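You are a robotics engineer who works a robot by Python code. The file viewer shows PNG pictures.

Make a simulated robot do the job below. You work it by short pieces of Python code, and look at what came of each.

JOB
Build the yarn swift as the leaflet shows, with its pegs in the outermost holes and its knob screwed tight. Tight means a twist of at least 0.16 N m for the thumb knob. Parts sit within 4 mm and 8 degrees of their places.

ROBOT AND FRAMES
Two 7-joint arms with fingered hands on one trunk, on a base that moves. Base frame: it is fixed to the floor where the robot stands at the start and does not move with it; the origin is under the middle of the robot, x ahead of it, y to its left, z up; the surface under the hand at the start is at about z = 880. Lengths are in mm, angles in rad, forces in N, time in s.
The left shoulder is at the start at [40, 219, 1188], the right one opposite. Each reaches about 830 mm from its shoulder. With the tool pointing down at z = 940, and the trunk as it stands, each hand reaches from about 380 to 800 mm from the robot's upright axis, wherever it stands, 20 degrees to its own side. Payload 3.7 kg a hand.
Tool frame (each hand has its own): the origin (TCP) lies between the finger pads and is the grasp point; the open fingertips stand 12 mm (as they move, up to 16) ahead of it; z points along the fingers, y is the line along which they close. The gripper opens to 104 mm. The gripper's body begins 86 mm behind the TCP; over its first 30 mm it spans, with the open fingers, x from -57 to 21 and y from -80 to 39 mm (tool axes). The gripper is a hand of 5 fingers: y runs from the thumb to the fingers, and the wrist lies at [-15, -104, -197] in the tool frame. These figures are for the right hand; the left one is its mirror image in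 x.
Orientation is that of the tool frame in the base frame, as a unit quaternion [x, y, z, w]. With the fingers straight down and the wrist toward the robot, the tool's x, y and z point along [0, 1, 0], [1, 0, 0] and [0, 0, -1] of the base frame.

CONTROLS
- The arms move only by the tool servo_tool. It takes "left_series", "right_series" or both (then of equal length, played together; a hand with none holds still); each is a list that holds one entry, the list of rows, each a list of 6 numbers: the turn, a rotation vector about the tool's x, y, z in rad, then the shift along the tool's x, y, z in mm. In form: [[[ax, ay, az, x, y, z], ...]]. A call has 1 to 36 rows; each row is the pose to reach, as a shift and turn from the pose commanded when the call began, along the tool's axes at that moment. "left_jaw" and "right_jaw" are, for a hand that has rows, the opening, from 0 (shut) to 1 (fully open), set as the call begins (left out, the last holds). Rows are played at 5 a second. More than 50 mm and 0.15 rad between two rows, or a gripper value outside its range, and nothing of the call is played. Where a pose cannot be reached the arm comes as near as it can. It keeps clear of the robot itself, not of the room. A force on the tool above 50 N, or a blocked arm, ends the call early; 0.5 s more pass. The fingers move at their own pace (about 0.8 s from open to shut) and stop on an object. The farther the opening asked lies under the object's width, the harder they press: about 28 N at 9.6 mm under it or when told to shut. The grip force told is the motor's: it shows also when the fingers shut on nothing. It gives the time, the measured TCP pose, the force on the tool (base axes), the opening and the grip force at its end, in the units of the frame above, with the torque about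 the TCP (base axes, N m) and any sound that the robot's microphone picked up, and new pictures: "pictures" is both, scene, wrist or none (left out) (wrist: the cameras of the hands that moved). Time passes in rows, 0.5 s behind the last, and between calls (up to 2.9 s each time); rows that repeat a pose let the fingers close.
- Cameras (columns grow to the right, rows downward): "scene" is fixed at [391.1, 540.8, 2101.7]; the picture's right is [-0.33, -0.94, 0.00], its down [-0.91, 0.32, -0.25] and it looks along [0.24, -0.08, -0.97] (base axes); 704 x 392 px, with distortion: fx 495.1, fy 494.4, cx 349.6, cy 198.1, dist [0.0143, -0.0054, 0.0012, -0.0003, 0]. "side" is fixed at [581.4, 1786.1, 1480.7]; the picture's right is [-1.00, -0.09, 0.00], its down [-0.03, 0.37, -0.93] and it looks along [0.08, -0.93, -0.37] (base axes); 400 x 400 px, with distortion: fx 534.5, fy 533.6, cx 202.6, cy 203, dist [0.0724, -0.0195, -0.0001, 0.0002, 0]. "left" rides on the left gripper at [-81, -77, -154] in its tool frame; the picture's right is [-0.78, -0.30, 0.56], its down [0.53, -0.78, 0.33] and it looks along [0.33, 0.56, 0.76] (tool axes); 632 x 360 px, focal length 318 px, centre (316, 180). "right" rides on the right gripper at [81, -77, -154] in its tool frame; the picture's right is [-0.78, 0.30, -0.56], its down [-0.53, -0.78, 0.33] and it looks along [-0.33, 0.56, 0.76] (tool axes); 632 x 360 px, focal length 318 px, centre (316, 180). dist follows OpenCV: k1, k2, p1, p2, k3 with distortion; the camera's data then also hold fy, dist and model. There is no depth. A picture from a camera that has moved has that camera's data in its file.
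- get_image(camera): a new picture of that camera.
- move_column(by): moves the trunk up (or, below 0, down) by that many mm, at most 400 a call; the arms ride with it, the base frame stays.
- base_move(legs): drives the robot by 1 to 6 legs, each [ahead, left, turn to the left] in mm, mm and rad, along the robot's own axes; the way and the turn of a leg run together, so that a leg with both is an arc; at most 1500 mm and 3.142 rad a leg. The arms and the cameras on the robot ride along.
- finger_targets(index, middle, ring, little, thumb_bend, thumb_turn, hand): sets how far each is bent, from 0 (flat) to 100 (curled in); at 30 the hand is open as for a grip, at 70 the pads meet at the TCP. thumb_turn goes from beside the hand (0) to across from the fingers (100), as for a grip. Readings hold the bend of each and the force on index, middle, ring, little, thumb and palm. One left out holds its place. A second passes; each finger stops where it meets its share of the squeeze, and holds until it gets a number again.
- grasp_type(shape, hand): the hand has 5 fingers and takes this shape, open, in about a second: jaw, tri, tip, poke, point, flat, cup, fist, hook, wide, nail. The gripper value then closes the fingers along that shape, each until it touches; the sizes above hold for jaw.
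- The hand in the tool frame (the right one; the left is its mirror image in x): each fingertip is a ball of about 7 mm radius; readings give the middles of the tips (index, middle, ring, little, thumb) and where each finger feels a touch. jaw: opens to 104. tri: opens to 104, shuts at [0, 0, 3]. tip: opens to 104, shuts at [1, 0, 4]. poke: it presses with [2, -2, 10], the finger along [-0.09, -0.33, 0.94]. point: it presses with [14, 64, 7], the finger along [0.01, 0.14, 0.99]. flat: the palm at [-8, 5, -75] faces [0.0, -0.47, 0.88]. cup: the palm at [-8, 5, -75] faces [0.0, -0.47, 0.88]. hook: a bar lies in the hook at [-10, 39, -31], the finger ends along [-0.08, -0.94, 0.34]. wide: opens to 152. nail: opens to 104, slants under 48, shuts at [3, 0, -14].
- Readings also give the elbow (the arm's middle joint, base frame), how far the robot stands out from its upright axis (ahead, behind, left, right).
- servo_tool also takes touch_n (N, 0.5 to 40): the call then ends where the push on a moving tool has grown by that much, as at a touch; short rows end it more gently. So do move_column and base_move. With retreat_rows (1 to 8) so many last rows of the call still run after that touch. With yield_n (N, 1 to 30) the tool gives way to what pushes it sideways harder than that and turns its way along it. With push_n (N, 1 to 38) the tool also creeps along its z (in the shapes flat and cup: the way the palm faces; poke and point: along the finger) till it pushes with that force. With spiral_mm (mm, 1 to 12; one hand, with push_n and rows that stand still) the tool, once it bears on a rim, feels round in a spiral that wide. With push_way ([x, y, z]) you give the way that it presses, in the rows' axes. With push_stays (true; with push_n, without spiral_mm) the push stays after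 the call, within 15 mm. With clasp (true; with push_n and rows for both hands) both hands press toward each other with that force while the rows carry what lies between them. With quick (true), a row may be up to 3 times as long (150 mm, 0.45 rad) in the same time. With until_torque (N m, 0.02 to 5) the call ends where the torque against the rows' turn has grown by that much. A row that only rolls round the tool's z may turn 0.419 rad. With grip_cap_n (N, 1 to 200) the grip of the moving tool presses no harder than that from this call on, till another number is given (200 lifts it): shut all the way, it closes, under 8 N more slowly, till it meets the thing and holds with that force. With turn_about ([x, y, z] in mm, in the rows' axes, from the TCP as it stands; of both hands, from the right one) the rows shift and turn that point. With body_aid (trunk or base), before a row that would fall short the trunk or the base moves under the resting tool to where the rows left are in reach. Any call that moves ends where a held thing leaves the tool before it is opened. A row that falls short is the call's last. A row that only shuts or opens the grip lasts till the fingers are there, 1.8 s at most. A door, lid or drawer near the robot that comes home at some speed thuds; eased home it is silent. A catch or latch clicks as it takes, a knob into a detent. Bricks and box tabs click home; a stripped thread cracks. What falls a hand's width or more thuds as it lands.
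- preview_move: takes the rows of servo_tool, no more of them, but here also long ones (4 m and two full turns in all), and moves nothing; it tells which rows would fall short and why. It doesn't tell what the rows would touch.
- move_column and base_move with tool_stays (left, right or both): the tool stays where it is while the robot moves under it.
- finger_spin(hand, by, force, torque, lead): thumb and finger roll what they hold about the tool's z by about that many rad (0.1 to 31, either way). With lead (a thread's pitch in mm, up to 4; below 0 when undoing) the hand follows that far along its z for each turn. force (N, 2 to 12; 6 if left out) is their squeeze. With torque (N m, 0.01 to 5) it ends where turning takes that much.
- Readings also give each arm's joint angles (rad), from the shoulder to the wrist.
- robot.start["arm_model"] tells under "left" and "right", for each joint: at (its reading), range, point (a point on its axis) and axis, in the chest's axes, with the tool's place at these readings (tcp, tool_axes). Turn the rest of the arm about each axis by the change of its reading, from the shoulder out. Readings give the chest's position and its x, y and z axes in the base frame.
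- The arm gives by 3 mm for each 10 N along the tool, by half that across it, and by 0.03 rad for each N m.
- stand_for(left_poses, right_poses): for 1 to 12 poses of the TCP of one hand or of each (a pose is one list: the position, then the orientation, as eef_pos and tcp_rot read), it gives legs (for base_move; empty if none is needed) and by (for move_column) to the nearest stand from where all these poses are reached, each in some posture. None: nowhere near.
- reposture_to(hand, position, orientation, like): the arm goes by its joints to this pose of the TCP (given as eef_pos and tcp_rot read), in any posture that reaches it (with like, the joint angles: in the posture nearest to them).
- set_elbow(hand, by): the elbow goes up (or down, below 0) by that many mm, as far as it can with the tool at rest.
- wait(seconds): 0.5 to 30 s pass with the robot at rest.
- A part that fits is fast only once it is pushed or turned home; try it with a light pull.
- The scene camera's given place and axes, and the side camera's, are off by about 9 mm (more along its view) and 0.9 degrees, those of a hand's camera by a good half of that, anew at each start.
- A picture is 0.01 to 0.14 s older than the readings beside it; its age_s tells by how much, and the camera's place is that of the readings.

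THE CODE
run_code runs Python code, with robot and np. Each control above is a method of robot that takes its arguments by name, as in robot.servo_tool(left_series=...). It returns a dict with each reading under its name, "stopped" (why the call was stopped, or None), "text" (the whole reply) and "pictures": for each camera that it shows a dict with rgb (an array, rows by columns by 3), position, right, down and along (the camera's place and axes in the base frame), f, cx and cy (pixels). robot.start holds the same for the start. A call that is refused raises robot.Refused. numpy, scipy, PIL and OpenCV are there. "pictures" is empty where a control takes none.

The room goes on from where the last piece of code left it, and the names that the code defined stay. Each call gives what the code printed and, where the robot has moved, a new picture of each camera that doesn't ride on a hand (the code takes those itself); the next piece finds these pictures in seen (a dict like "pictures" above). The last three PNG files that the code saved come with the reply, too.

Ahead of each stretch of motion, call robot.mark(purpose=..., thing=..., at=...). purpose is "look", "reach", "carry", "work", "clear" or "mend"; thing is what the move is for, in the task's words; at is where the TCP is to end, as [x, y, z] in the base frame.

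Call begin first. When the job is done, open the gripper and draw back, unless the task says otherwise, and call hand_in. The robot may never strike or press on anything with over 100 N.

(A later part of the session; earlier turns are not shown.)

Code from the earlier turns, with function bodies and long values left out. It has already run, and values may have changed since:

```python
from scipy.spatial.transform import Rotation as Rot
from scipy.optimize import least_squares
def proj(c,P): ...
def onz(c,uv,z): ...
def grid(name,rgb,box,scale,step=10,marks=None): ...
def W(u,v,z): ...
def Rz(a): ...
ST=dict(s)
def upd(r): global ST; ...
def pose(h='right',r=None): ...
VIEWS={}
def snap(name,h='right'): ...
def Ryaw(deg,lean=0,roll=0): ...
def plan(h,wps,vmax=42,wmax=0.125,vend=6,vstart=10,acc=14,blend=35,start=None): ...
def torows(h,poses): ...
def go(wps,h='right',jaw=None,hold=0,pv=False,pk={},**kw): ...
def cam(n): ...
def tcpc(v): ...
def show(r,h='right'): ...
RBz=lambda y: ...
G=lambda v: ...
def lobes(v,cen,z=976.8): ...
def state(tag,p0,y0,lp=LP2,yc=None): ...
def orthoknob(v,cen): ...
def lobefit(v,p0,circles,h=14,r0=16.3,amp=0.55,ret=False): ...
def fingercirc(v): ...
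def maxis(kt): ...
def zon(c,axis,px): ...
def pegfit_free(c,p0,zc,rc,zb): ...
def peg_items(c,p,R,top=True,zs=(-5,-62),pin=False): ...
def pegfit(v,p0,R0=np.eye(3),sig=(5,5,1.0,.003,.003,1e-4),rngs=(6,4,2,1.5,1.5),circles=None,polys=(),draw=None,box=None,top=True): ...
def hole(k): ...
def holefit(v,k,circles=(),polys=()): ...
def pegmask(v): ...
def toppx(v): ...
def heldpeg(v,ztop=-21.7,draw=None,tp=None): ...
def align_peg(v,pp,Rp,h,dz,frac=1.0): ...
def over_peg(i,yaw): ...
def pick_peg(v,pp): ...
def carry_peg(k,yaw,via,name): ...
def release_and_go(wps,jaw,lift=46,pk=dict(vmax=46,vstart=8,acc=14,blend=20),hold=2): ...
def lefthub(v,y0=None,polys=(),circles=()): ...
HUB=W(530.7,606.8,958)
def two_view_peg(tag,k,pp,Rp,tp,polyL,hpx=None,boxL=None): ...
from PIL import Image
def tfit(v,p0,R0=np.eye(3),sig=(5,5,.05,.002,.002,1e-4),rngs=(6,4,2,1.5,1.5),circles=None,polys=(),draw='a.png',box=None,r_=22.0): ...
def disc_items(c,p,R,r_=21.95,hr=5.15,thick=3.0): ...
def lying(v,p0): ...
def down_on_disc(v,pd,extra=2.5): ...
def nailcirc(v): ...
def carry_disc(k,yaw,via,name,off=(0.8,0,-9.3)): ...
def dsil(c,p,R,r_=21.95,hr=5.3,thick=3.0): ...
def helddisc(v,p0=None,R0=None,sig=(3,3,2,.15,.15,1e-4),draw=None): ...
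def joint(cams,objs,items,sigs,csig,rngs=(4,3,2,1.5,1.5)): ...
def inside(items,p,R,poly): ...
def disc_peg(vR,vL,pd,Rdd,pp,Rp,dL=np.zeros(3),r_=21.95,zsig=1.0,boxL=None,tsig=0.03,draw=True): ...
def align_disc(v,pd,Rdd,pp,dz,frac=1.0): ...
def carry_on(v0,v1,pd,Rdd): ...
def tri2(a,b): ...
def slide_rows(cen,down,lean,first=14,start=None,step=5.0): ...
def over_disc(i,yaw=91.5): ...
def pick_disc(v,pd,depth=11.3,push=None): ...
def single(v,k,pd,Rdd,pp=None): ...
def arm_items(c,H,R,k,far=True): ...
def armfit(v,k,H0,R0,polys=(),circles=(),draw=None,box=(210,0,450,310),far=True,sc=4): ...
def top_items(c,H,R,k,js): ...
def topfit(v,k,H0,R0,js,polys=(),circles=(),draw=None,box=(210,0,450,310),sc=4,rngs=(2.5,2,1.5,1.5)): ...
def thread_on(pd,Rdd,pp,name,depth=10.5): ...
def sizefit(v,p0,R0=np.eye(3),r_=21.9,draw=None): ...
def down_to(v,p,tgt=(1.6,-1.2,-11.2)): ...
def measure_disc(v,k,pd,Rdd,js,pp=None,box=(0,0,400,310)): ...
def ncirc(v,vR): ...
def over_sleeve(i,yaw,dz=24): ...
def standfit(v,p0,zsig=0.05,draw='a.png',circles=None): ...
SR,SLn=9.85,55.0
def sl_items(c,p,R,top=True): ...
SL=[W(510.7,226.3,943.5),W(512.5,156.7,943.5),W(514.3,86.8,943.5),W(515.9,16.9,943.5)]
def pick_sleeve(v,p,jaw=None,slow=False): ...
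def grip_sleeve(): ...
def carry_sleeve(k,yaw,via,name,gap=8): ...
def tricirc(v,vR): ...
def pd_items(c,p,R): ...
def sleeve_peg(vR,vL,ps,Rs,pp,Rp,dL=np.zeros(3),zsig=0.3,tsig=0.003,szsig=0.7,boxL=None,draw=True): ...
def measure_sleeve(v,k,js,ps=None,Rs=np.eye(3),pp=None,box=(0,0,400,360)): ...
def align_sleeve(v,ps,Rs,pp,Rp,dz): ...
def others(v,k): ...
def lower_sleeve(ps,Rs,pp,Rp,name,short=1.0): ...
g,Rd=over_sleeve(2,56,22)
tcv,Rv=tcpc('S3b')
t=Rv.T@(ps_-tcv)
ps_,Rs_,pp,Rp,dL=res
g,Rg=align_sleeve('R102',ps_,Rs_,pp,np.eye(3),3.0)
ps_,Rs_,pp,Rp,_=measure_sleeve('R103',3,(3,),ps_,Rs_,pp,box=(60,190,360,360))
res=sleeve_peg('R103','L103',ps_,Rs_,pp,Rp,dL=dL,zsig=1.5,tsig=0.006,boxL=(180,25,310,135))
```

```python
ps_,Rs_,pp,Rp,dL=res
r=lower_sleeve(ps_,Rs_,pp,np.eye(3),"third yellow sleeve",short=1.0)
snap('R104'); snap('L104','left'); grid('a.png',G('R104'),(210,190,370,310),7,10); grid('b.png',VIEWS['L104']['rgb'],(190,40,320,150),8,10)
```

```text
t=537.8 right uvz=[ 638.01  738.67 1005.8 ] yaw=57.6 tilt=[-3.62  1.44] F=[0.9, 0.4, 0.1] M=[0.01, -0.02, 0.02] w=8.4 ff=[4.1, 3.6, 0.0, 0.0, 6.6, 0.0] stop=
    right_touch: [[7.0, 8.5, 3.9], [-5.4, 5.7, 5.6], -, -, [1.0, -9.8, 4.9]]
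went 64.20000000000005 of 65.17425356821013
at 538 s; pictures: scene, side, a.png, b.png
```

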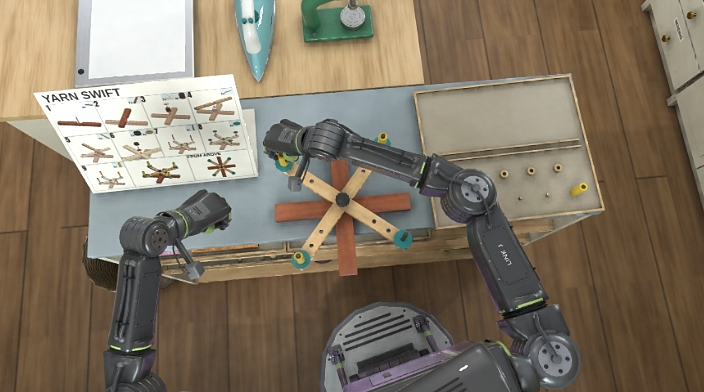

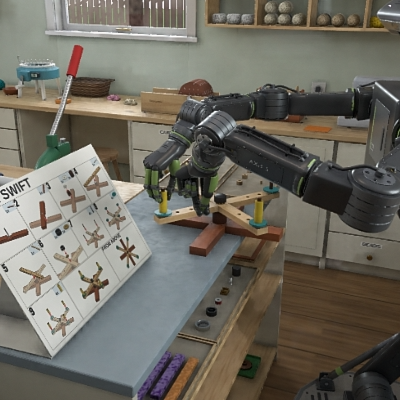

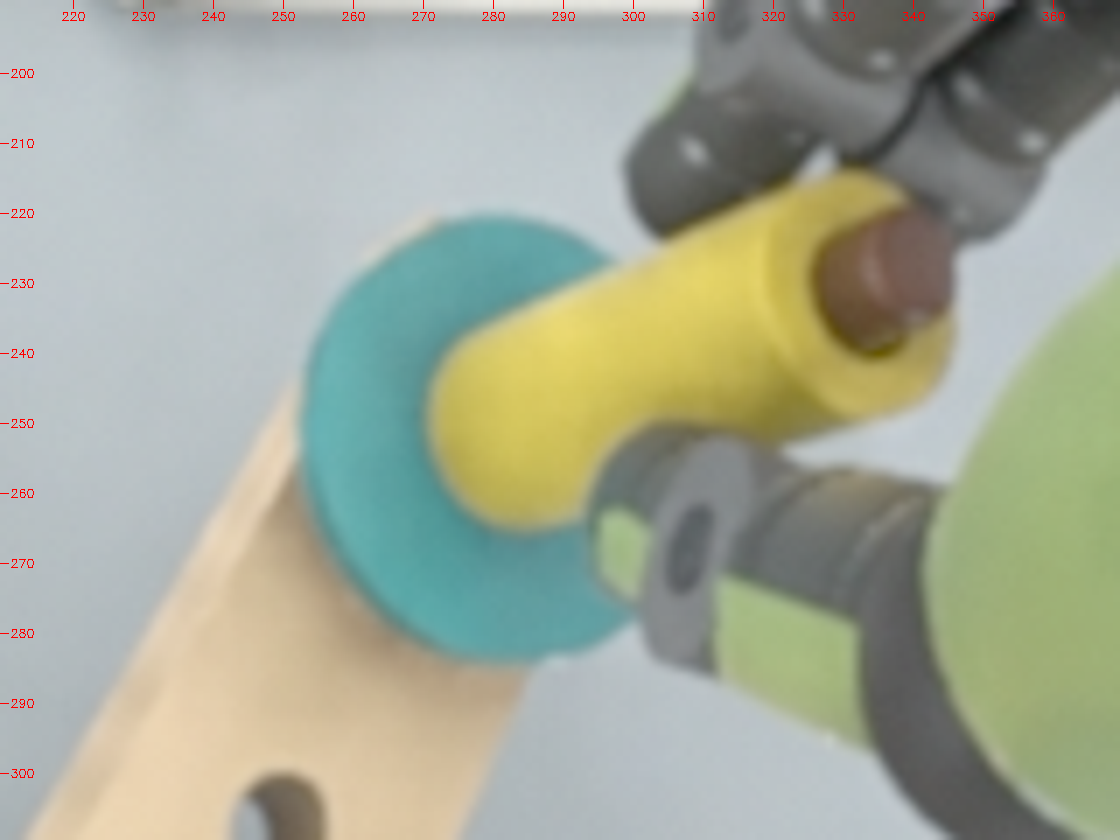

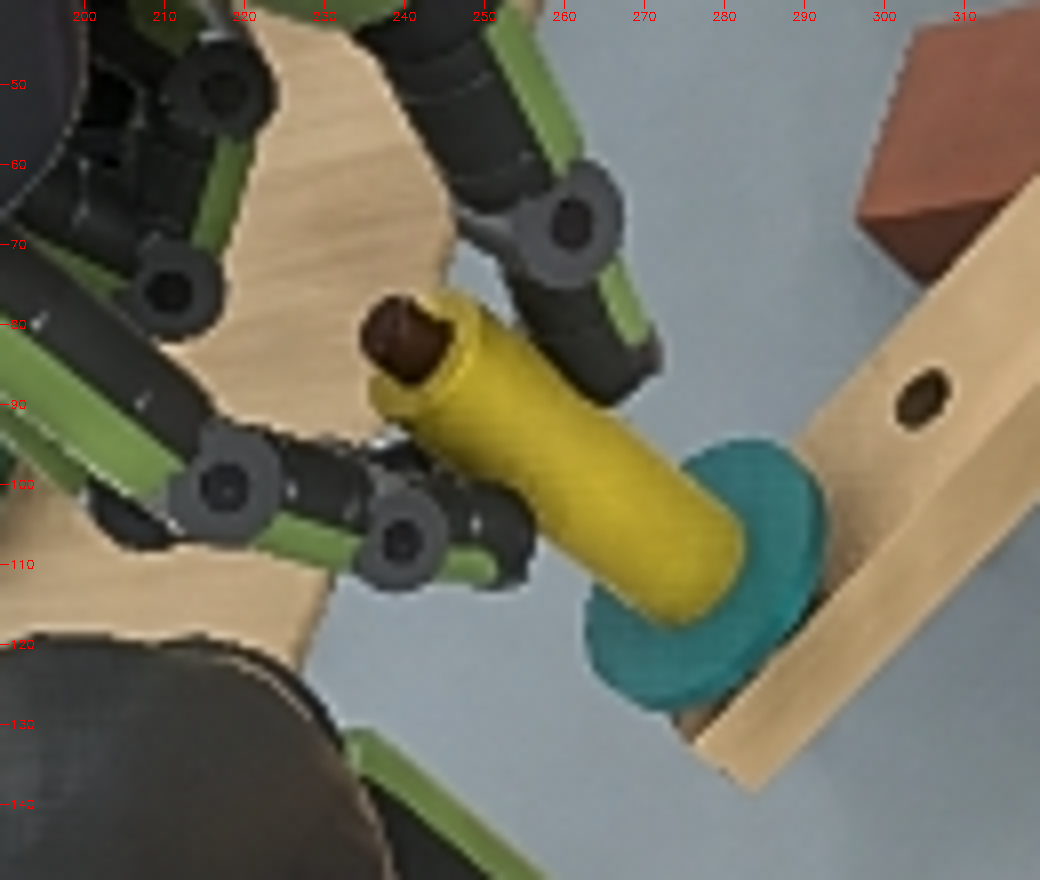

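```python
SLON=[0,2,3]
g,Rd=over_sleeve(3,50,22)
robot.mark(purpose="reach",thing="fourth yellow sleeve",at=[float(x) for x in g-[0,0,36]])
r=release_and_go([(W(585,600,1064),Ryaw(56)),(W(550,330,1052),Ryaw(53)),(g+[0,0,28],Rd),(g,Rd)],0.3,lift=42)
snap('S4'); snap('L105','left'); lefthub('L105',circles=[(278,112,24),(514,72,42)])
ps_=standfit('S4',SL[3],zsig=0.7)
```

```text
t=544.3 right uvz=[517.37  16.45 963.4 ] yaw=50.2 tilt=[-0.15 -0.05] F=[0.8, -0.1, 0.4] M=[0.05, 0.01, 0.02] w=29.7 ff=[0.1, 0.0, 0.0, 0.1, 0.0, 0.1] stop=
L105 hub [528.87 606.6  956.19] [-0.14  0.38 50.68] [0.15 0.33 0.29] [0.01, 0.04, -0.06, -0.05, 0.15, -0.0, -0.05, 0.09, -0.11, -0.18]
cross [529.07 606.37 900.51] [-0.01 -0.01 -0.3 ] [0.1  0.19 0.21] [0.29, 0.43, -0.12, 0.12, 0.14, 0.12, -0.25, 0.05, 0.23, 0.16, -0.35, 0.47]
cross [529.2  606.27 900.35] [-0.01 -0.01 -0.29] [0.09 0.19 0.2 ] [0.31, 0.45, -0.11, 0.17, 0.12, 0.1, -0.24, 0.1, 0.17, 0.15, -0.34, 0.43]
arms to base 50.965832009721694
S4 sleeve top [518.26  17.71 942.3 ] [0.28 0.07 0.43] [-0.05, 0.02, 0.19, -0.21, 0.79] tool [-0.96 -0.11 21.14]
at 544 s; pictures: scene, side, a.png
```

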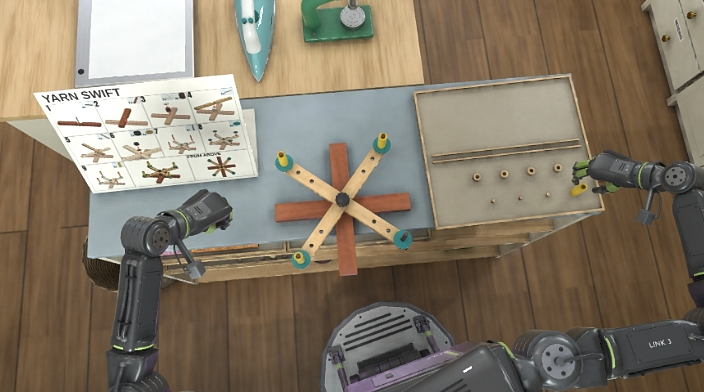

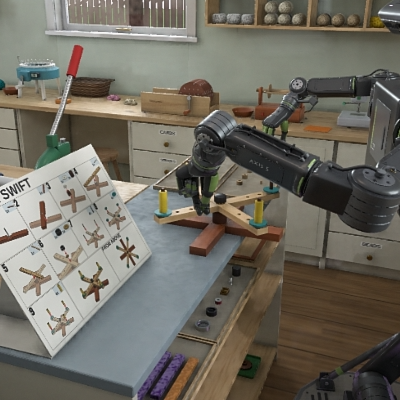

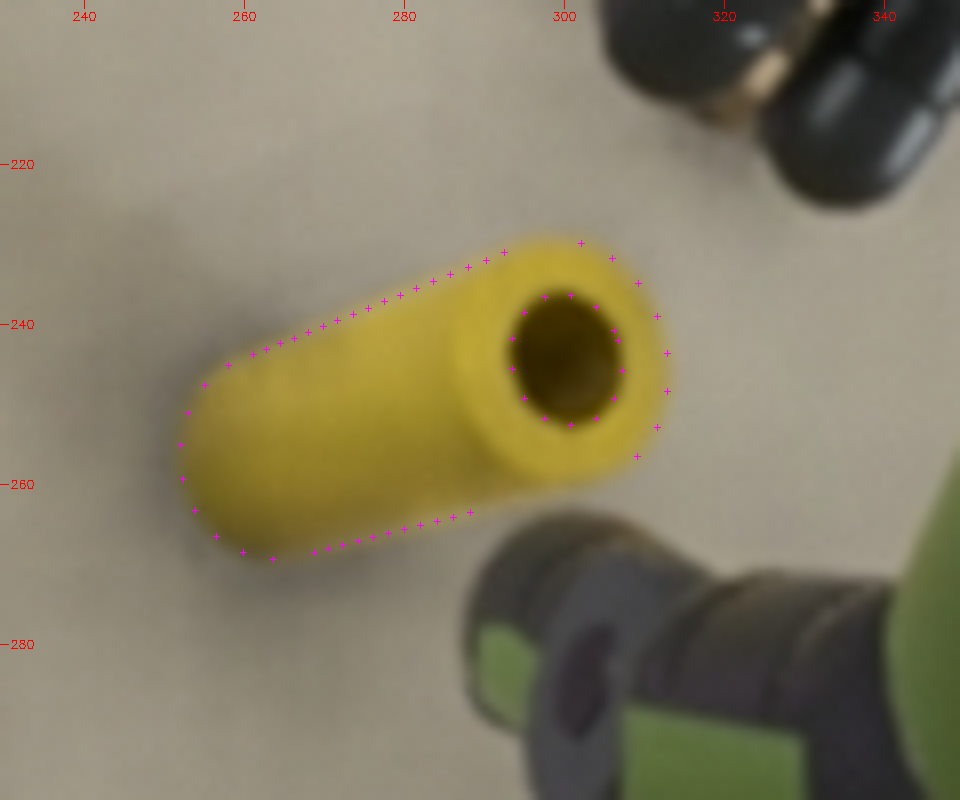

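```python
r=pick_sleeve('S4',ps_)
snap('S4b'); ps_=standfit('S4b',ps_,zsig=0.7,draw=None)
tcv,Rv=tcpc('S4b'); t=Rv.T@(ps_-tcv); assert abs(t[0])<2.5 and abs(t[1]-0.7)<2.5
grip_sleeve()
r=carry_sleeve(1,52,[(W(490,180,1055),Ryaw(51)),(W(436,420,1088),Ryaw(52))],"fourth yellow sleeve",gap=7)
snap('R106')
ps_,Rs_,pp,Rp,_=measure_sleeve('R106',1,(1,0,3),box=(100,0,450,330))
```

```text
t=545.7 right uvz=[517.81  15.12 926.7 ] yaw=50.2 tilt=[-0.05  0.15] F=[-0.3, 0.2, -0.4] M=[-0.03, -0.01, 0.0] w=29.7 ff=[0.0, 0.0, 0.0, 0.1, 0.0, 0.0] stop=
S4b sleeve top [517.46  16.5  941.34] [0.26 0.07 0.34] [0.06, 0.09, 0.14, -0.2, 0.67] tool [  0.41  -0.04 -15.76]
t=546.8 right uvz=[517.93  15.05 926.9 ] yaw=50.2 tilt=[-0.1   0.05] F=[0.08, 0.02, -0.02] M=[-0.04, 0.03, 0.03] w=8.8 ff=[4.0, 0.9, 0.1, 0.0, 4.8, 0.0] stop=
    right_touch: [[8.4, 7.8, 4.5], [-4.3, 5.2, 4.1], -, -, [1.3, -8.8, 4.2]]
t=551.7 right uvz=[ 423.88  476.39 1077.8 ] yaw=51.6 tilt=[-0.31  0.15] F=[-0.1, 0.4, -0.3] M=[0.0, -0.03, 0.06] w=8.9 ff=[4.0, 0.0, 0.0, 0.0, 3.9, 0.0] stop=
    right_touch: [[8.5, 7.6, 4.6], -, -, -, [2.2, -9.4, 3.3]]
disc [423.91 474.94 964.5 ] 21.95
R106 hole [423.15 474.34 958.63] [ 0.43  0.1  51.29] [0.31 0.11 0.59] [0.12, -0.2, -0.44, -0.41, 0.19, -0.16, -0.52, -0.49, -0.03, -0.07, -0.46, -0.43]
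sleeve top [ 419.85  481.22 1095.44] [-2.5   5.06] tool [  4.78   0.75 -17.06] | peg [ 424.11  474.56 1029.56] [0.31 0.36] | bottom - peg top [-8.39  3.16 11.14] dL [0. 0. 0.] [0.28, 0.11, -0.22, 0.43, -0.51, -0.26, 0.1, 0.03]
at 552 s; pictures: scene, side, c.png, a.png
```

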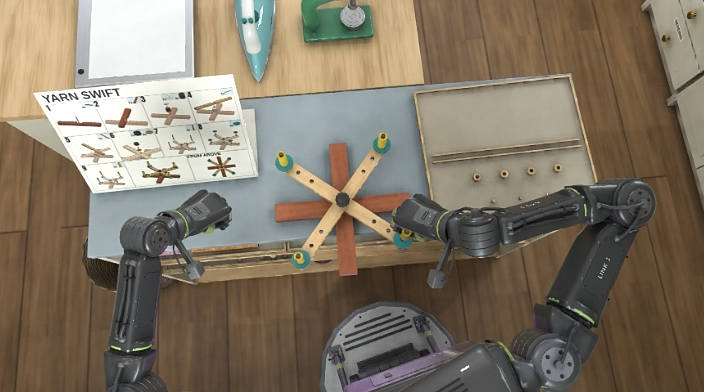

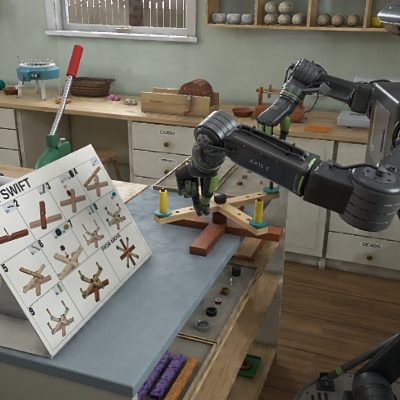

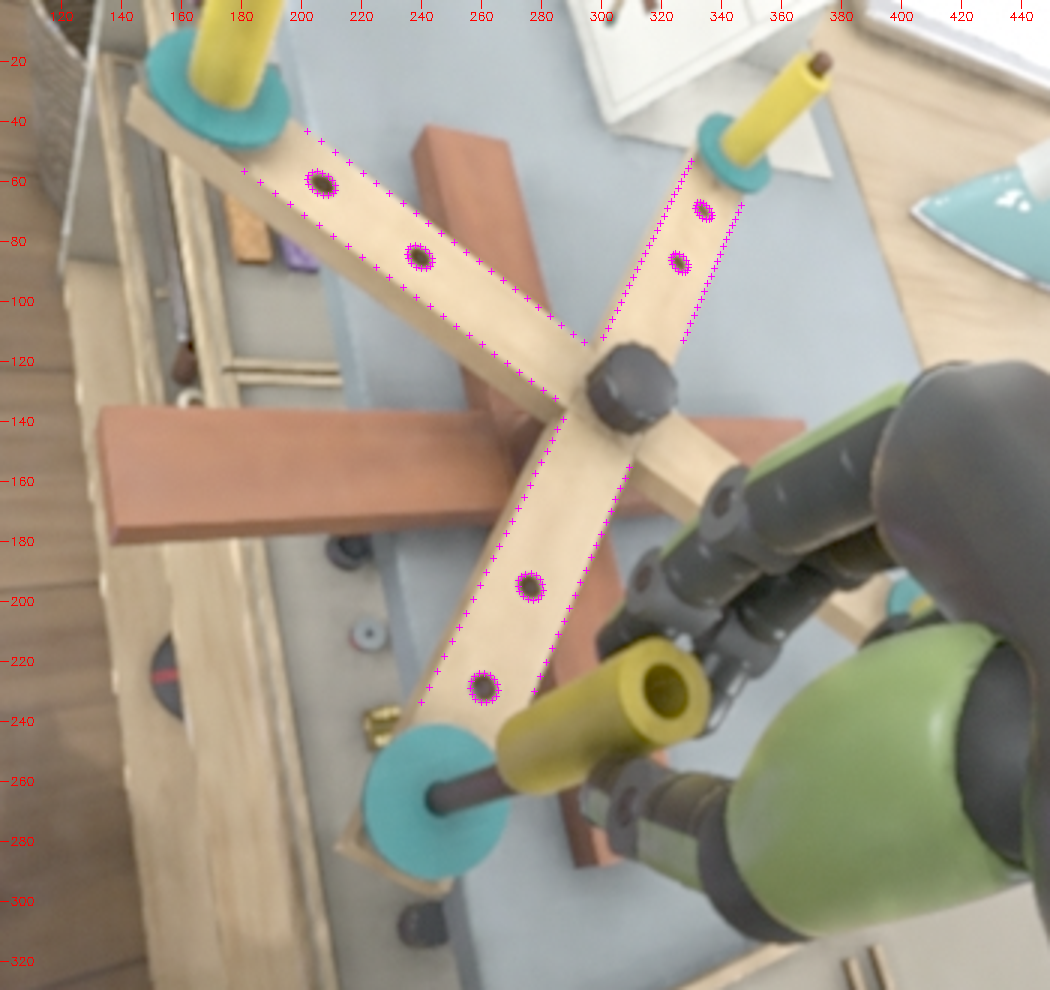

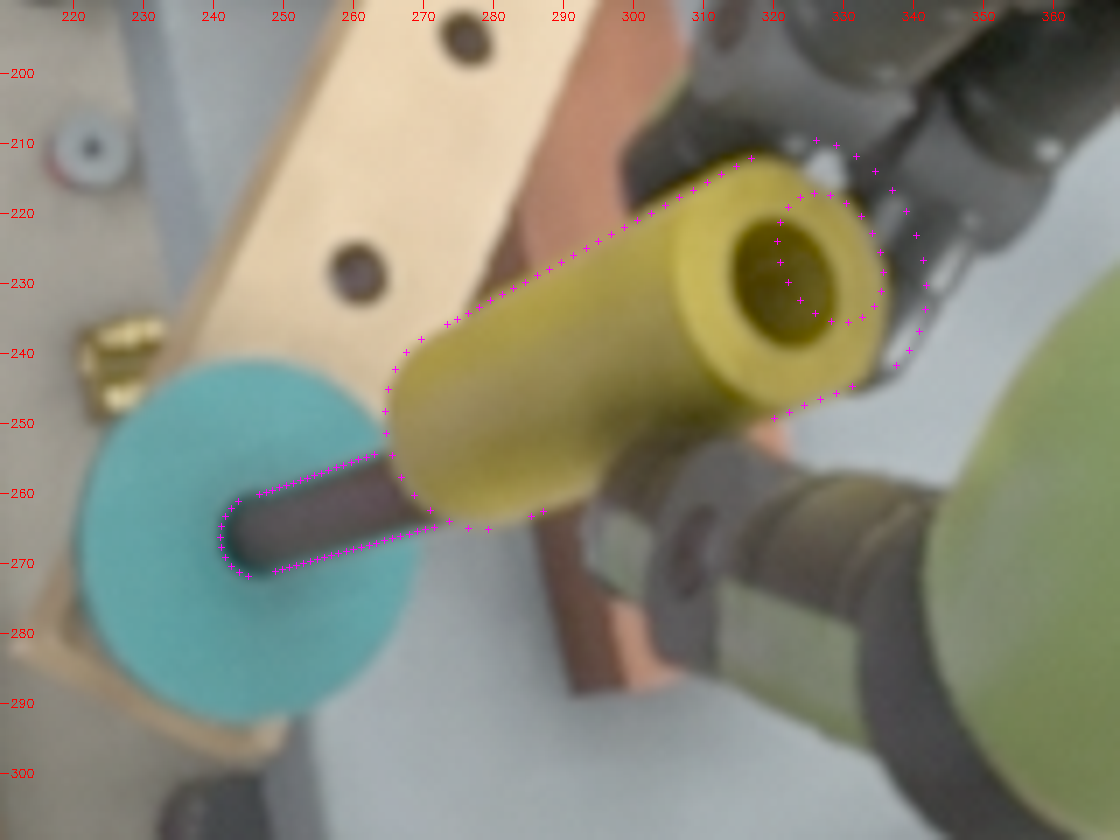

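```python
c=cam('R106'); tcv,Rv=tcpc('R106'); p0=onz(c,np.array([321.6,230.2]),tcv[2]+16.0)
b0=None
so=least_squares(lambda x:proj(c,[p0+Rot.from_rotvec([x[0],x[1],0]).apply([0,0,-SLn])])[0]-[278.8,249.8],[0,0]); R0_=Rot.from_rotvec([*so.x,0]).as_matrix()
ps_,Rs_,pp,Rp,_=sleeve_peg('R106',None,p0,R0_,pp,Rp)
print(ST['right_fingertips'])
```

```text
sleeve top [ 416.09  480.27 1093.64] [-2.64 -0.35] tool [  7.13  -2.34 -15.28] | peg [ 424.16  474.55 1029.5 ] [0.33 0.38] | bottom - peg top [-7.12  3.35  9.2 ] dL [0. 0. 0.] [0.07, -0.33, -0.22, 0.3, 0.12, -0.26, 0.1, 0.03]
[[9.5, 13.2, 4.9], [-9.1, 8.3, 2.7], [-25.3, -6.2, -62.1], [-36.1, -6.9, -66.8], [-0.3, -14.7, 3.0]]
at 552 s; pictures: a.png
```

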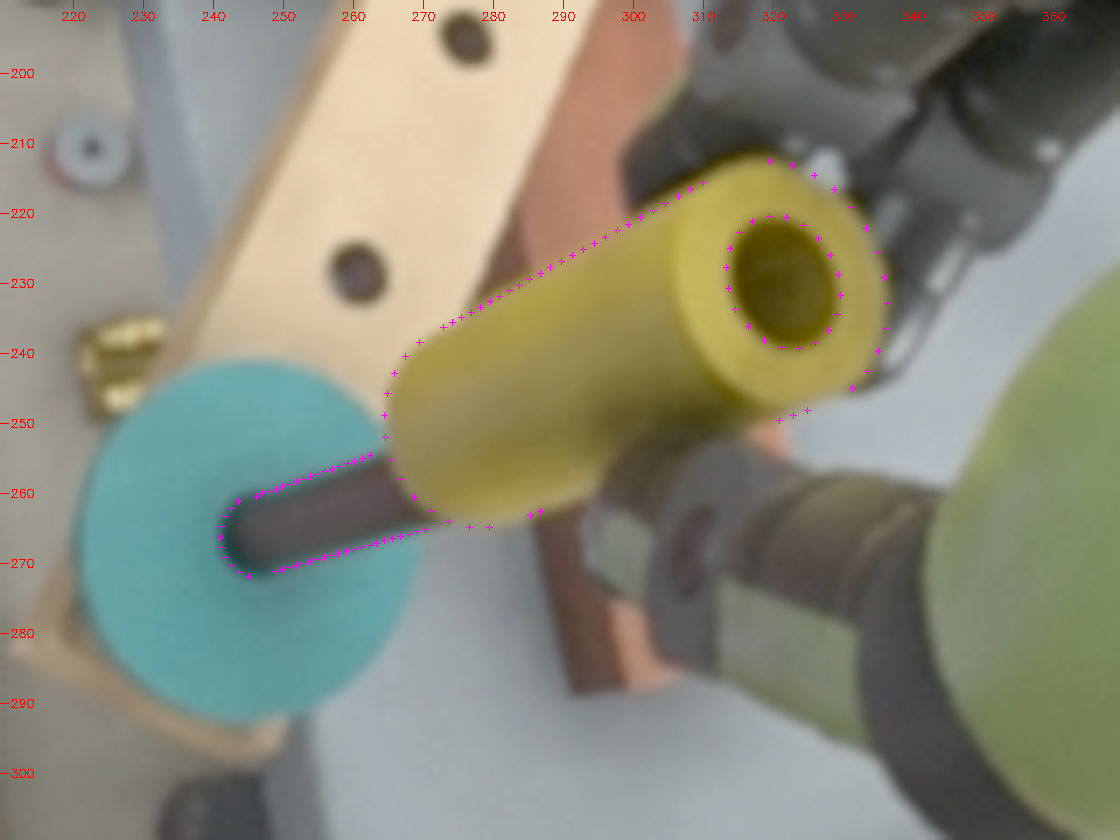

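```python
Rh_=Rot.from_rotvec(0.5*Rot.from_matrix(Rs_).as_rotvec()).as_matrix()
g,Rg=align_sleeve('R106',ps_,Rs_,pp,Rh_,3.5)
r=go([(g,Rg)],pk=dict(vmax=4,wmax=0.025,vstart=2,vend=1.5,acc=1.5))
snap('R107'); ps_,Rs_=carry_on('R106','R107',ps_,Rs_)
ps_,Rs_,pp,Rp,_=measure_sleeve('R107',1,(1,0,3),ps_,Rs_,pp,box=(100,0,450,330))
```

```text
t=553.0 right uvz=[ 431.08  470.38 1070.8 ] yaw=51.7 tilt=[-0.57  1.18] F=[0.6, 0.1, -0.4] M=[-0.02, 0.02, -0.01] w=9.3 ff=[4.1, 0.0, 0.1, 0.0, 4.0, 0.0] stop=
    right_touch: [[7.8, 7.9, 3.4], -, -, -, [1.8, -8.6, 3.8]]
disc [423.81 474.86 965.5 ] 21.86
R107 hole [423.56 474.29 958.41] [ 0.49 -0.09 51.27] [0.28 0.1  0.58] [0.13, -0.18, -0.45, -0.31, 0.19, -0.14, -0.5, -0.5, 0.04, -0.2, -0.57, -0.4]
sleeve top [ 425.44  474.14 1087.17] [-0.76  1.36] tool [  6.39  -1.82 -14.75] | peg [ 424.26  474.58 1029.36] [0.31 0.26] | bottom - peg top [ 0.11 -1.47  2.83] dL [0. 0. 0.] [0.01, -0.26, -0.04, 0.07, -0.51, -0.1, 0.09, 0.05]
at 553 s; pictures: scene, side, c.png, a.png
```

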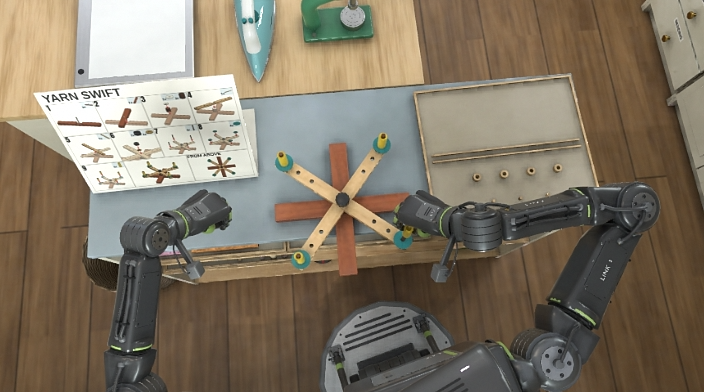

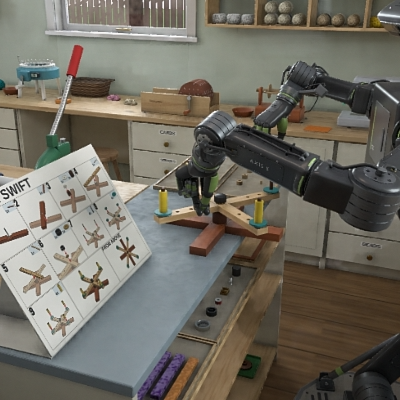

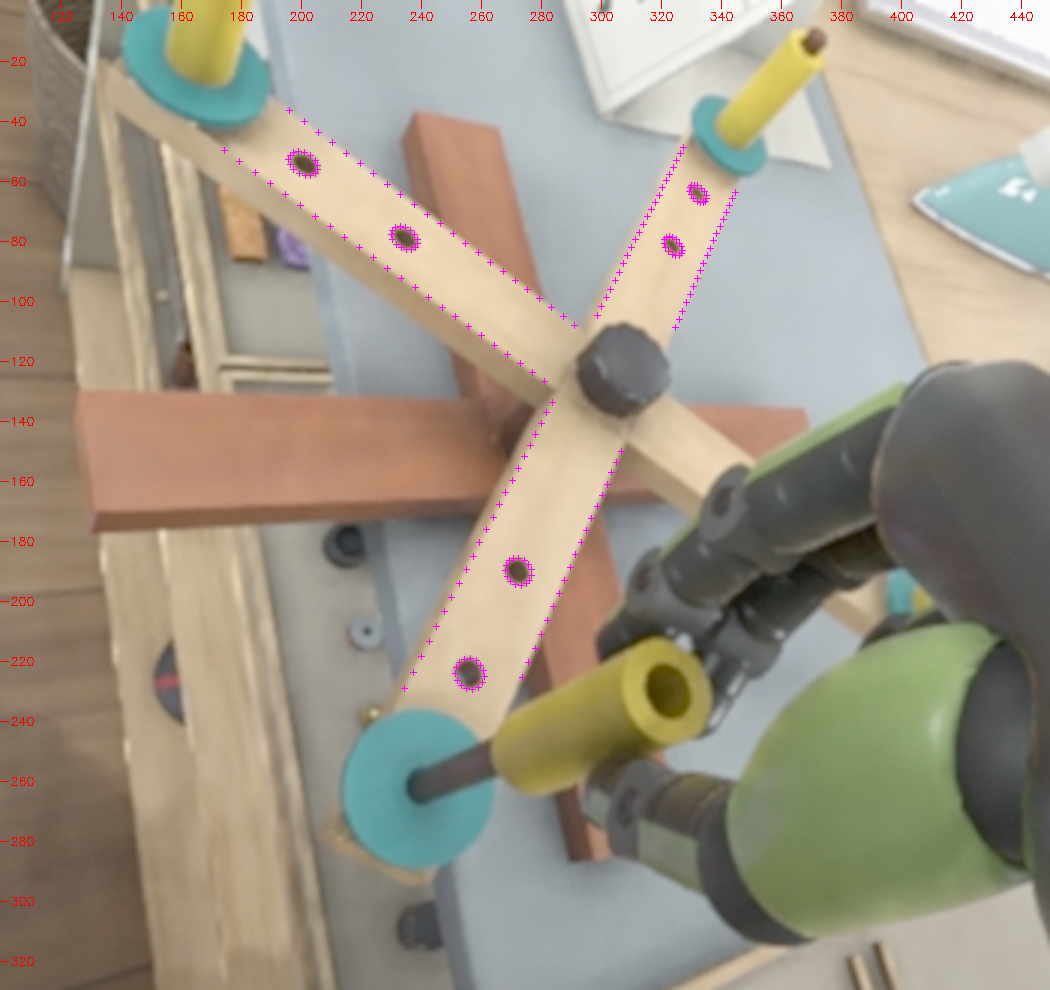

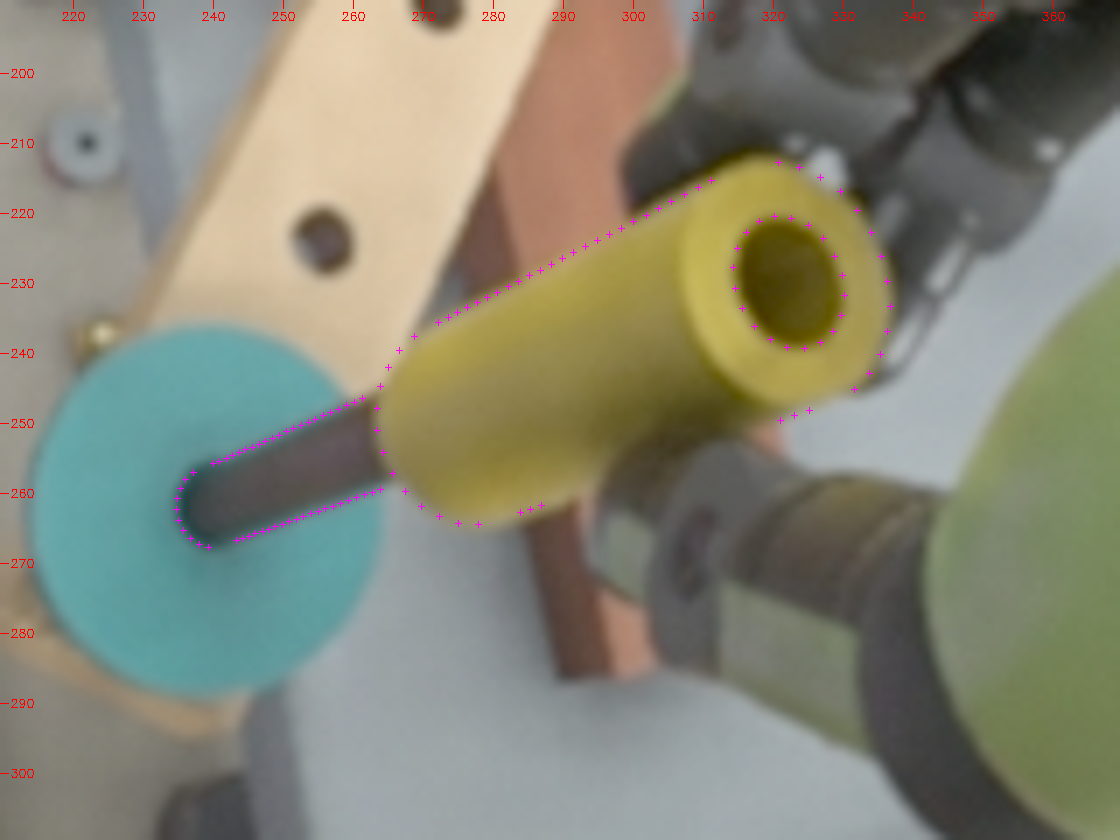

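```python
r=lower_sleeve(ps_,Rs_,pp+W(0.15,0,0)-W(0,0,0),Rp,"fourth yellow sleeve",short=0.8)
snap('R108'); snap('L108','left'); grid('a.png',G('R108'),(210,190,370,310),7,10)
res=lefthub('L108',circles=[(278,112,24),(514,72,42)])
```

```text
t=557.2 right uvz=[ 430.5   470.64 1005.3 ] yaw=51.7 tilt=[-0.47  1.12] F=[-0.5, -0.4, 0.2] M=[0.02, -0.01, -0.02] w=9.3 ff=[3.9, 0.1, 0.0, 0.0, 3.8, 0.0] stop=
    right_touch: [[8.2, 8.0, 4.6], -, -, -, [1.8, -8.5, 3.6]]
went 65.5 of 66.0301868839676
L108 hub [530.18 605.94 955.85] [-0.33 -1.48 50.73] [0.16 0.32 0.28] [-0.03, -0.02, -0.17, -0.04, 0.08, -0.05, 0.02, 0.09, -0.14, -0.13]
cross [530.53 606.12 900.  ] [-0.   -0.   -0.26] [0.12 0.22 0.23] [0.37, 0.37, -0.19, 0.15, 0.08, 0.12, -0.19, 0.06, 0.16, 0.12, -0.35, 0.89]
cross [530.68 605.97 899.79] [-0.01 -0.01 -0.24] [0.1  0.19 0.2 ] [0.41, 0.39, -0.16, 0.18, 0.06, 0.08, -0.18, 0.12, 0.14, 0.1, -0.33, 0.64]
arms to base 50.97021092861835
at 557 s; pictures: scene, side, a.png
```

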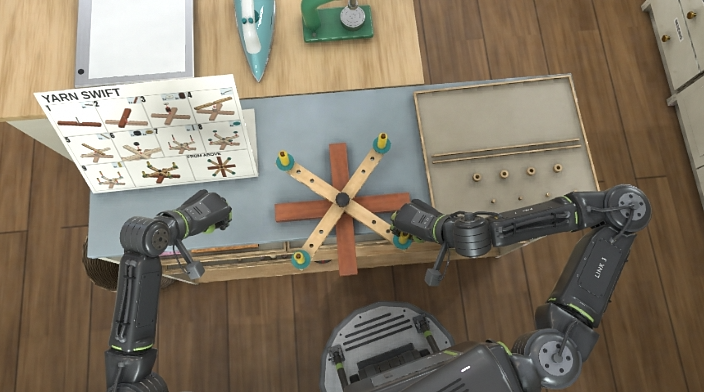

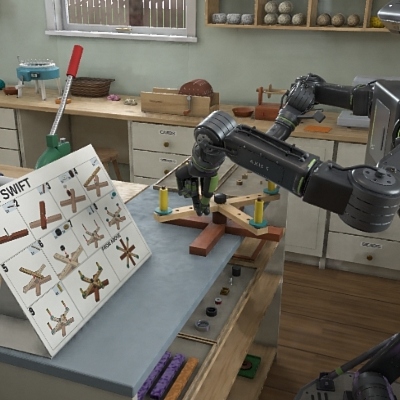

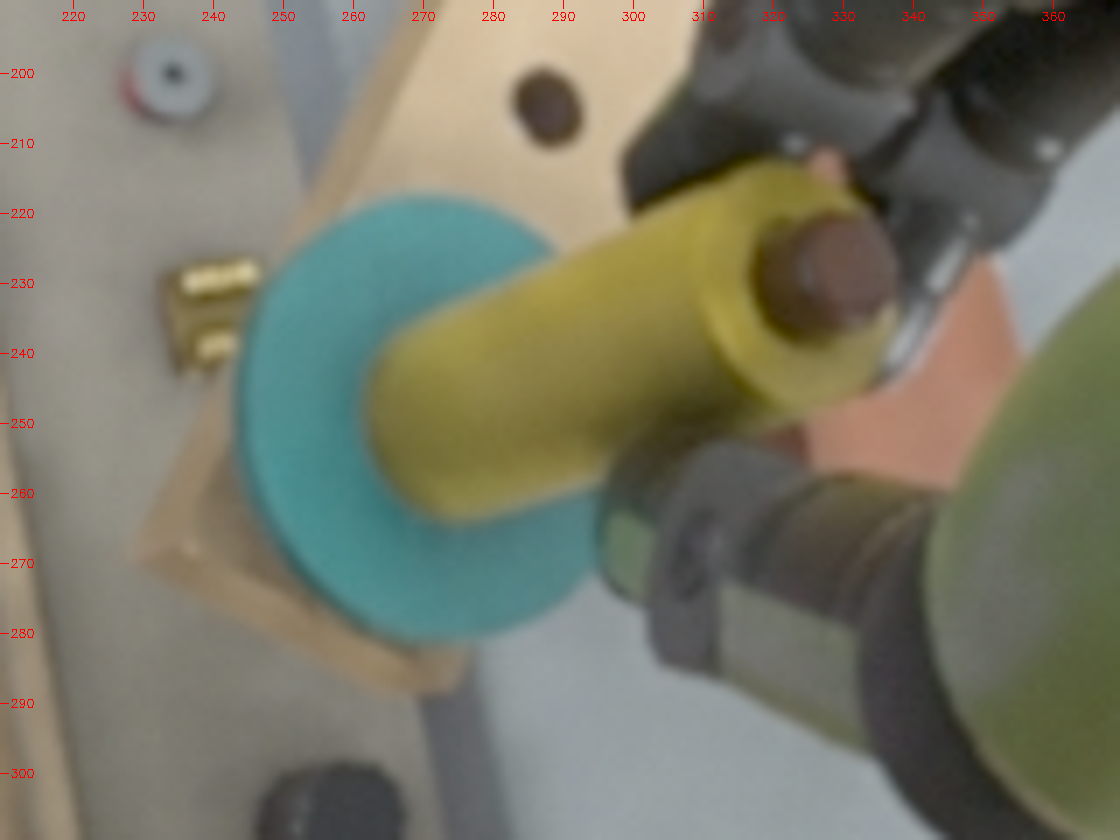

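```python
pr,Rr=pose('right'); ax=HUB.copy()
def swing(deg,fr,dz=0):
    pr,Rr=pose('right'); out=[]
    for f in fr:
        Q=Rz(np.radians(deg*f)); out.append((ax+Q@(pr-ax)+[0,0,dz*f],Q@Rr))
    return out
ps2=swing(-5.97,(0.06,0.2,0.42,0.66,0.85,0.96,1),dz=1.0)
robot.mark(purpose="work",thing="arms of the swift",at=[float(x) for x in ps2[-1][0]])
r=upd(robot.servo_tool(right_series=[torows('right',ps2)],touch_n=3)); show(r)
RH=RBz(44.8)
snap('R109'); snap('L109','left')
cL=cam('L109'); q=proj(cL,[hole(3)+[0,0,5],hole(0)+[0,0,5]])
res=lefthub('L109',circles=[(*q[0],24),(*q[1],42)])
Image.fromarray(VIEWS['L109']['rgb']).resize((1264,720)).save('c.png'); grid('a.png',G('R109'),(210,190,370,310),7,10)
```

```text
t=559.1 right uvz=[ 415.97  483.15 1005.7 ] yaw=46.2 tilt=[-0.77  1.21] F=[0.2, -0.6, -0.3] M=[-0.01, 0.02, 0.01] w=9.3 ff=[3.9, 0.0, 0.0, 0.1, 3.9, 0.1] stop=
    right_touch: [[8.5, 7.4, 3.1], -, -, -, [1.9, -8.7, 2.0]]
L109 hub [530.71 605.66 955.82] [-0.27 -1.94 46.31] [0.19 0.37 0.32] [-0.04, -0.0, -0.06, 0.27, -0.08, 0.0, 0.16, -0.19, -0.15]
cross [530.71 606.15 899.93] [-0.01 -0.01 -0.24] [0.1  0.19 0.2 ] [0.36, 0.4, -0.11, 0.14, 0.11, 0.06, -0.19, 0.12, 0.2, 0.18, -0.31, 0.63]
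cross [530.7  606.15 899.94] [-0.01 -0.01 -0.24] [0.1  0.19 0.2 ] [0.36, 0.4, -0.11, 0.14, 0.11, 0.06, -0.19, 0.12, 0.2, 0.18, -0.31, 0.63]
arms to base 46.540719812020534
at 559 s; pictures: scene, side, c.png, a.png
```

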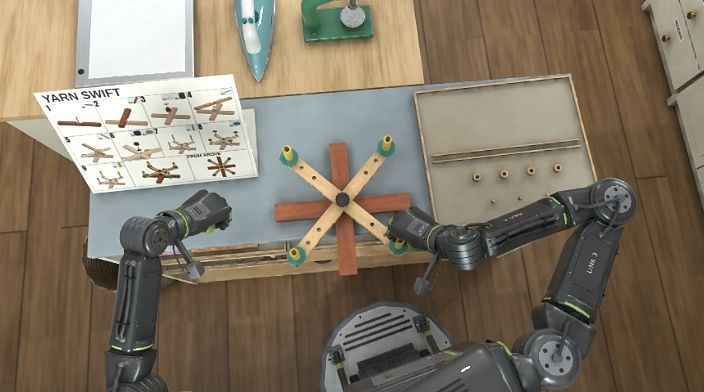

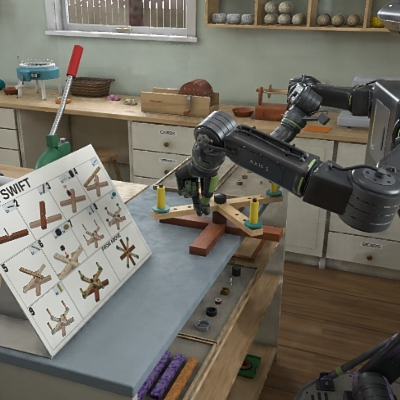

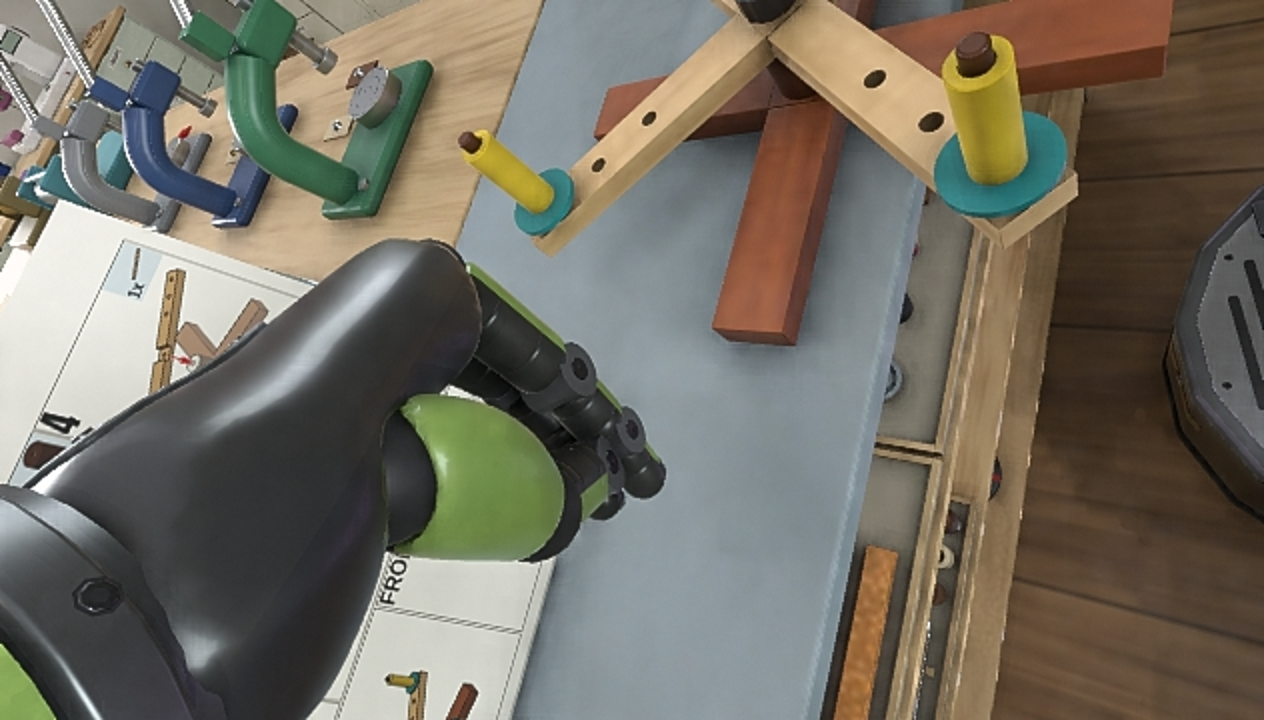

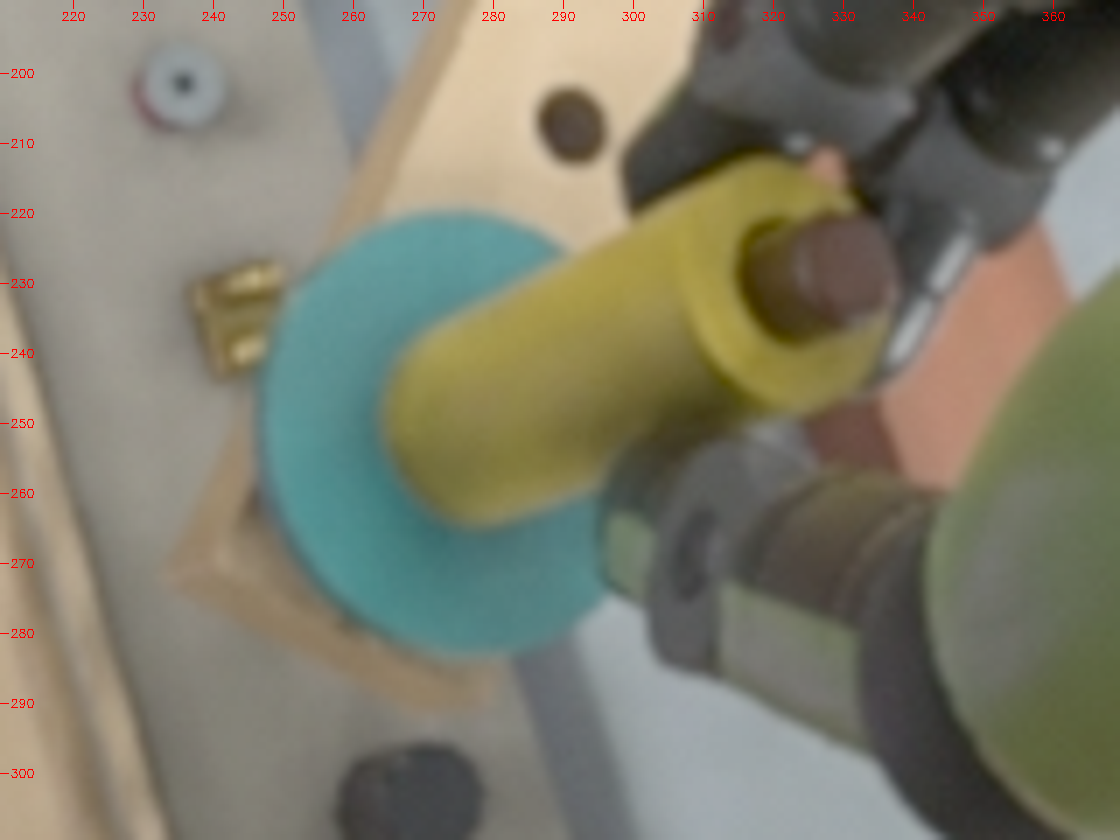

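```python
ps2=swing(-1.5,(0.25,0.65,0.92,1),dz=0.5)
r=upd(robot.servo_tool(right_series=[torows('right',ps2)],touch_n=3)); show(r)
snap('L110','left'); res=lefthub('L110',circles=[(*q[0],24),(*q[1],42)])
```

```text
t=560.2 right uvz=[ 413.49  485.62 1007.4 ] yaw=44.4 tilt=[-0.66  0.91] F=[0.3, -0.1, 1.3] M=[-0.02, -0.02, 0.03] w=9.3 ff=[4.0, 0.0, 0.1, 0.1, 3.9, 0.1] stop=
    right_touch: [[8.2, 7.4, 5.6], -, -, -, [1.5, -8.1, 3.2]]
L110 hub [530.96 605.31 955.5 ] [-0.22 -1.43 45.11] [0.19 0.39 0.34] [-0.05, 0.0, -0.02, 0.16, -0.06, -0.02, 0.15, -0.11, -0.23]
cross [530.84 605.96 899.8 ] [-0.01 -0.02 -0.21] [0.1  0.19 0.2 ] [0.35, 0.35, -0.1, 0.13, 0.1, 0.07, -0.2, 0.14, 0.2, 0.2, -0.22, 0.81, -0.51]
cross [530.81 605.99 899.85] [-0.01 -0.01 -0.22] [0.1  0.19 0.2 ] [0.34, 0.34, -0.12, 0.13, 0.1, 0.07, -0.2, 0.13, 0.2, 0.2, -0.22, 0.82, -0.51]
arms to base 45.33019448125491
at 560 s; pictures: scene, side
```

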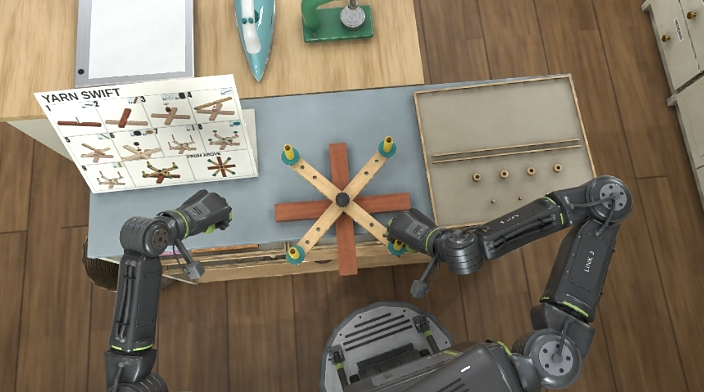

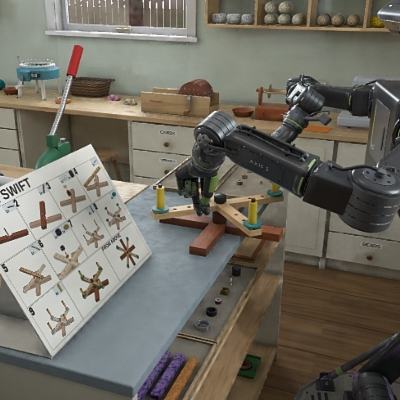

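```python
pr,Rr=pose('right'); pl_,Rl=pose('left')
gR=W(420,360,1125); gL=W(440,905,1105)
robot.mark(purpose="clear",thing="yarn swift",at=[float(x) for x in gR])
psR=[(pr,Rr)]*3+plan('right',[(pr+[0,0,75],None),(gR,Ryaw(62))],vmax=36,vstart=6,acc=10,vend=6,blend=20)
psL=plan('left',[(gL,None)],vmax=14,vstart=4,acc=4,vend=4)
psL=[(pl_,Rl)]*3+psL; n=max(len(psR),len(psL)); psL+=[psL[-1]]*(n-len(psL)); psR+=[psR[-1]]*(n-len(psR))
kw=dict(right_series=[torows('right',psR)],left_series=[torows('left',psL)])
t=robot.preview_move(**kw)['text']; print(t[:200]); assert t.startswith('every row')
r=upd(robot.servo_tool(**kw,right_jaw=0.8,left_jaw=0.8)); show(r); show(r,'left')
snap('R111'); snap('L111','left')
cL=cam('L111'); q=proj(cL,[hole(3)+[0,0,5],hole(0)+[0,0,5]])
res=lefthub('L111',polys=others('L111',0))
Image.fromarray(VIEWS['L111']['rgb']).resize((1264,720)).save('c.png'); Image.fromarray(G('R111')).resize((1264,720)).save('b.png')
```

```text
every row is in reach
left fingertips at the last pose, as now bent (base frame): [[642.0, 770.0, 1105.0], [656.0, 777.0, 1106.0], [671.0, 783.0, 1171.0], [680.0, 788.0, 1175.0], [654.0, 761.0, 1108.0
t=564.8 right uvz=[ 419.98  358.5  1124.5 ] yaw=62.1 tilt=[-0.07  0.15] F=[0.7, -0.7, 0.5] M=[0.01, -0.03, -0.04] w=83.2 ff=[0.0, 0.1, 0.0, 0.0, 0.1, 0.1] stop=
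t=564.8 left uvz=[ 439.76  901.79 1105.6 ] yaw=-49.7 tilt=[0.11 0.03] F=[-0.6, 1.1, 0.4] M=[0.03, 0.03, 0.0] w=83.8 ff=[0.1, 0.0, 0.0, 0.0, 0.0, 0.0] stop=
L111 hub [531.51 604.91 957.32] [-0.2  -0.84 45.1 ] [0.19 0.41 0.39] [0.01, 0.01, -0.09, -0.11, 0.0, -0.11, 0.17, -0.08, -0.03, 0.11, -0.16, -0.19]
cross [532.15 604.35 900.34] [-0.02 -0.04 -0.15] [0.15 0.3  0.33] [0.44, 0.46, 0.08, 0.33, 0.01, 0.01, -0.13, 0.37, 0.11, 0.13, -0.27, -1.16, -0.23]
cross [532.3  604.16 900.09] [-0.02 -0.04 -0.15] [0.15 0.3  0.33] [0.44, 0.45, 0.11, 0.38, -0.01, -0.0, -0.12, 0.45, 0.09, 0.13, -0.27, -1.06, -0.2]
arms to base 45.24788228731767
at 565 s; pictures: scene, side, c.png, b.png
```

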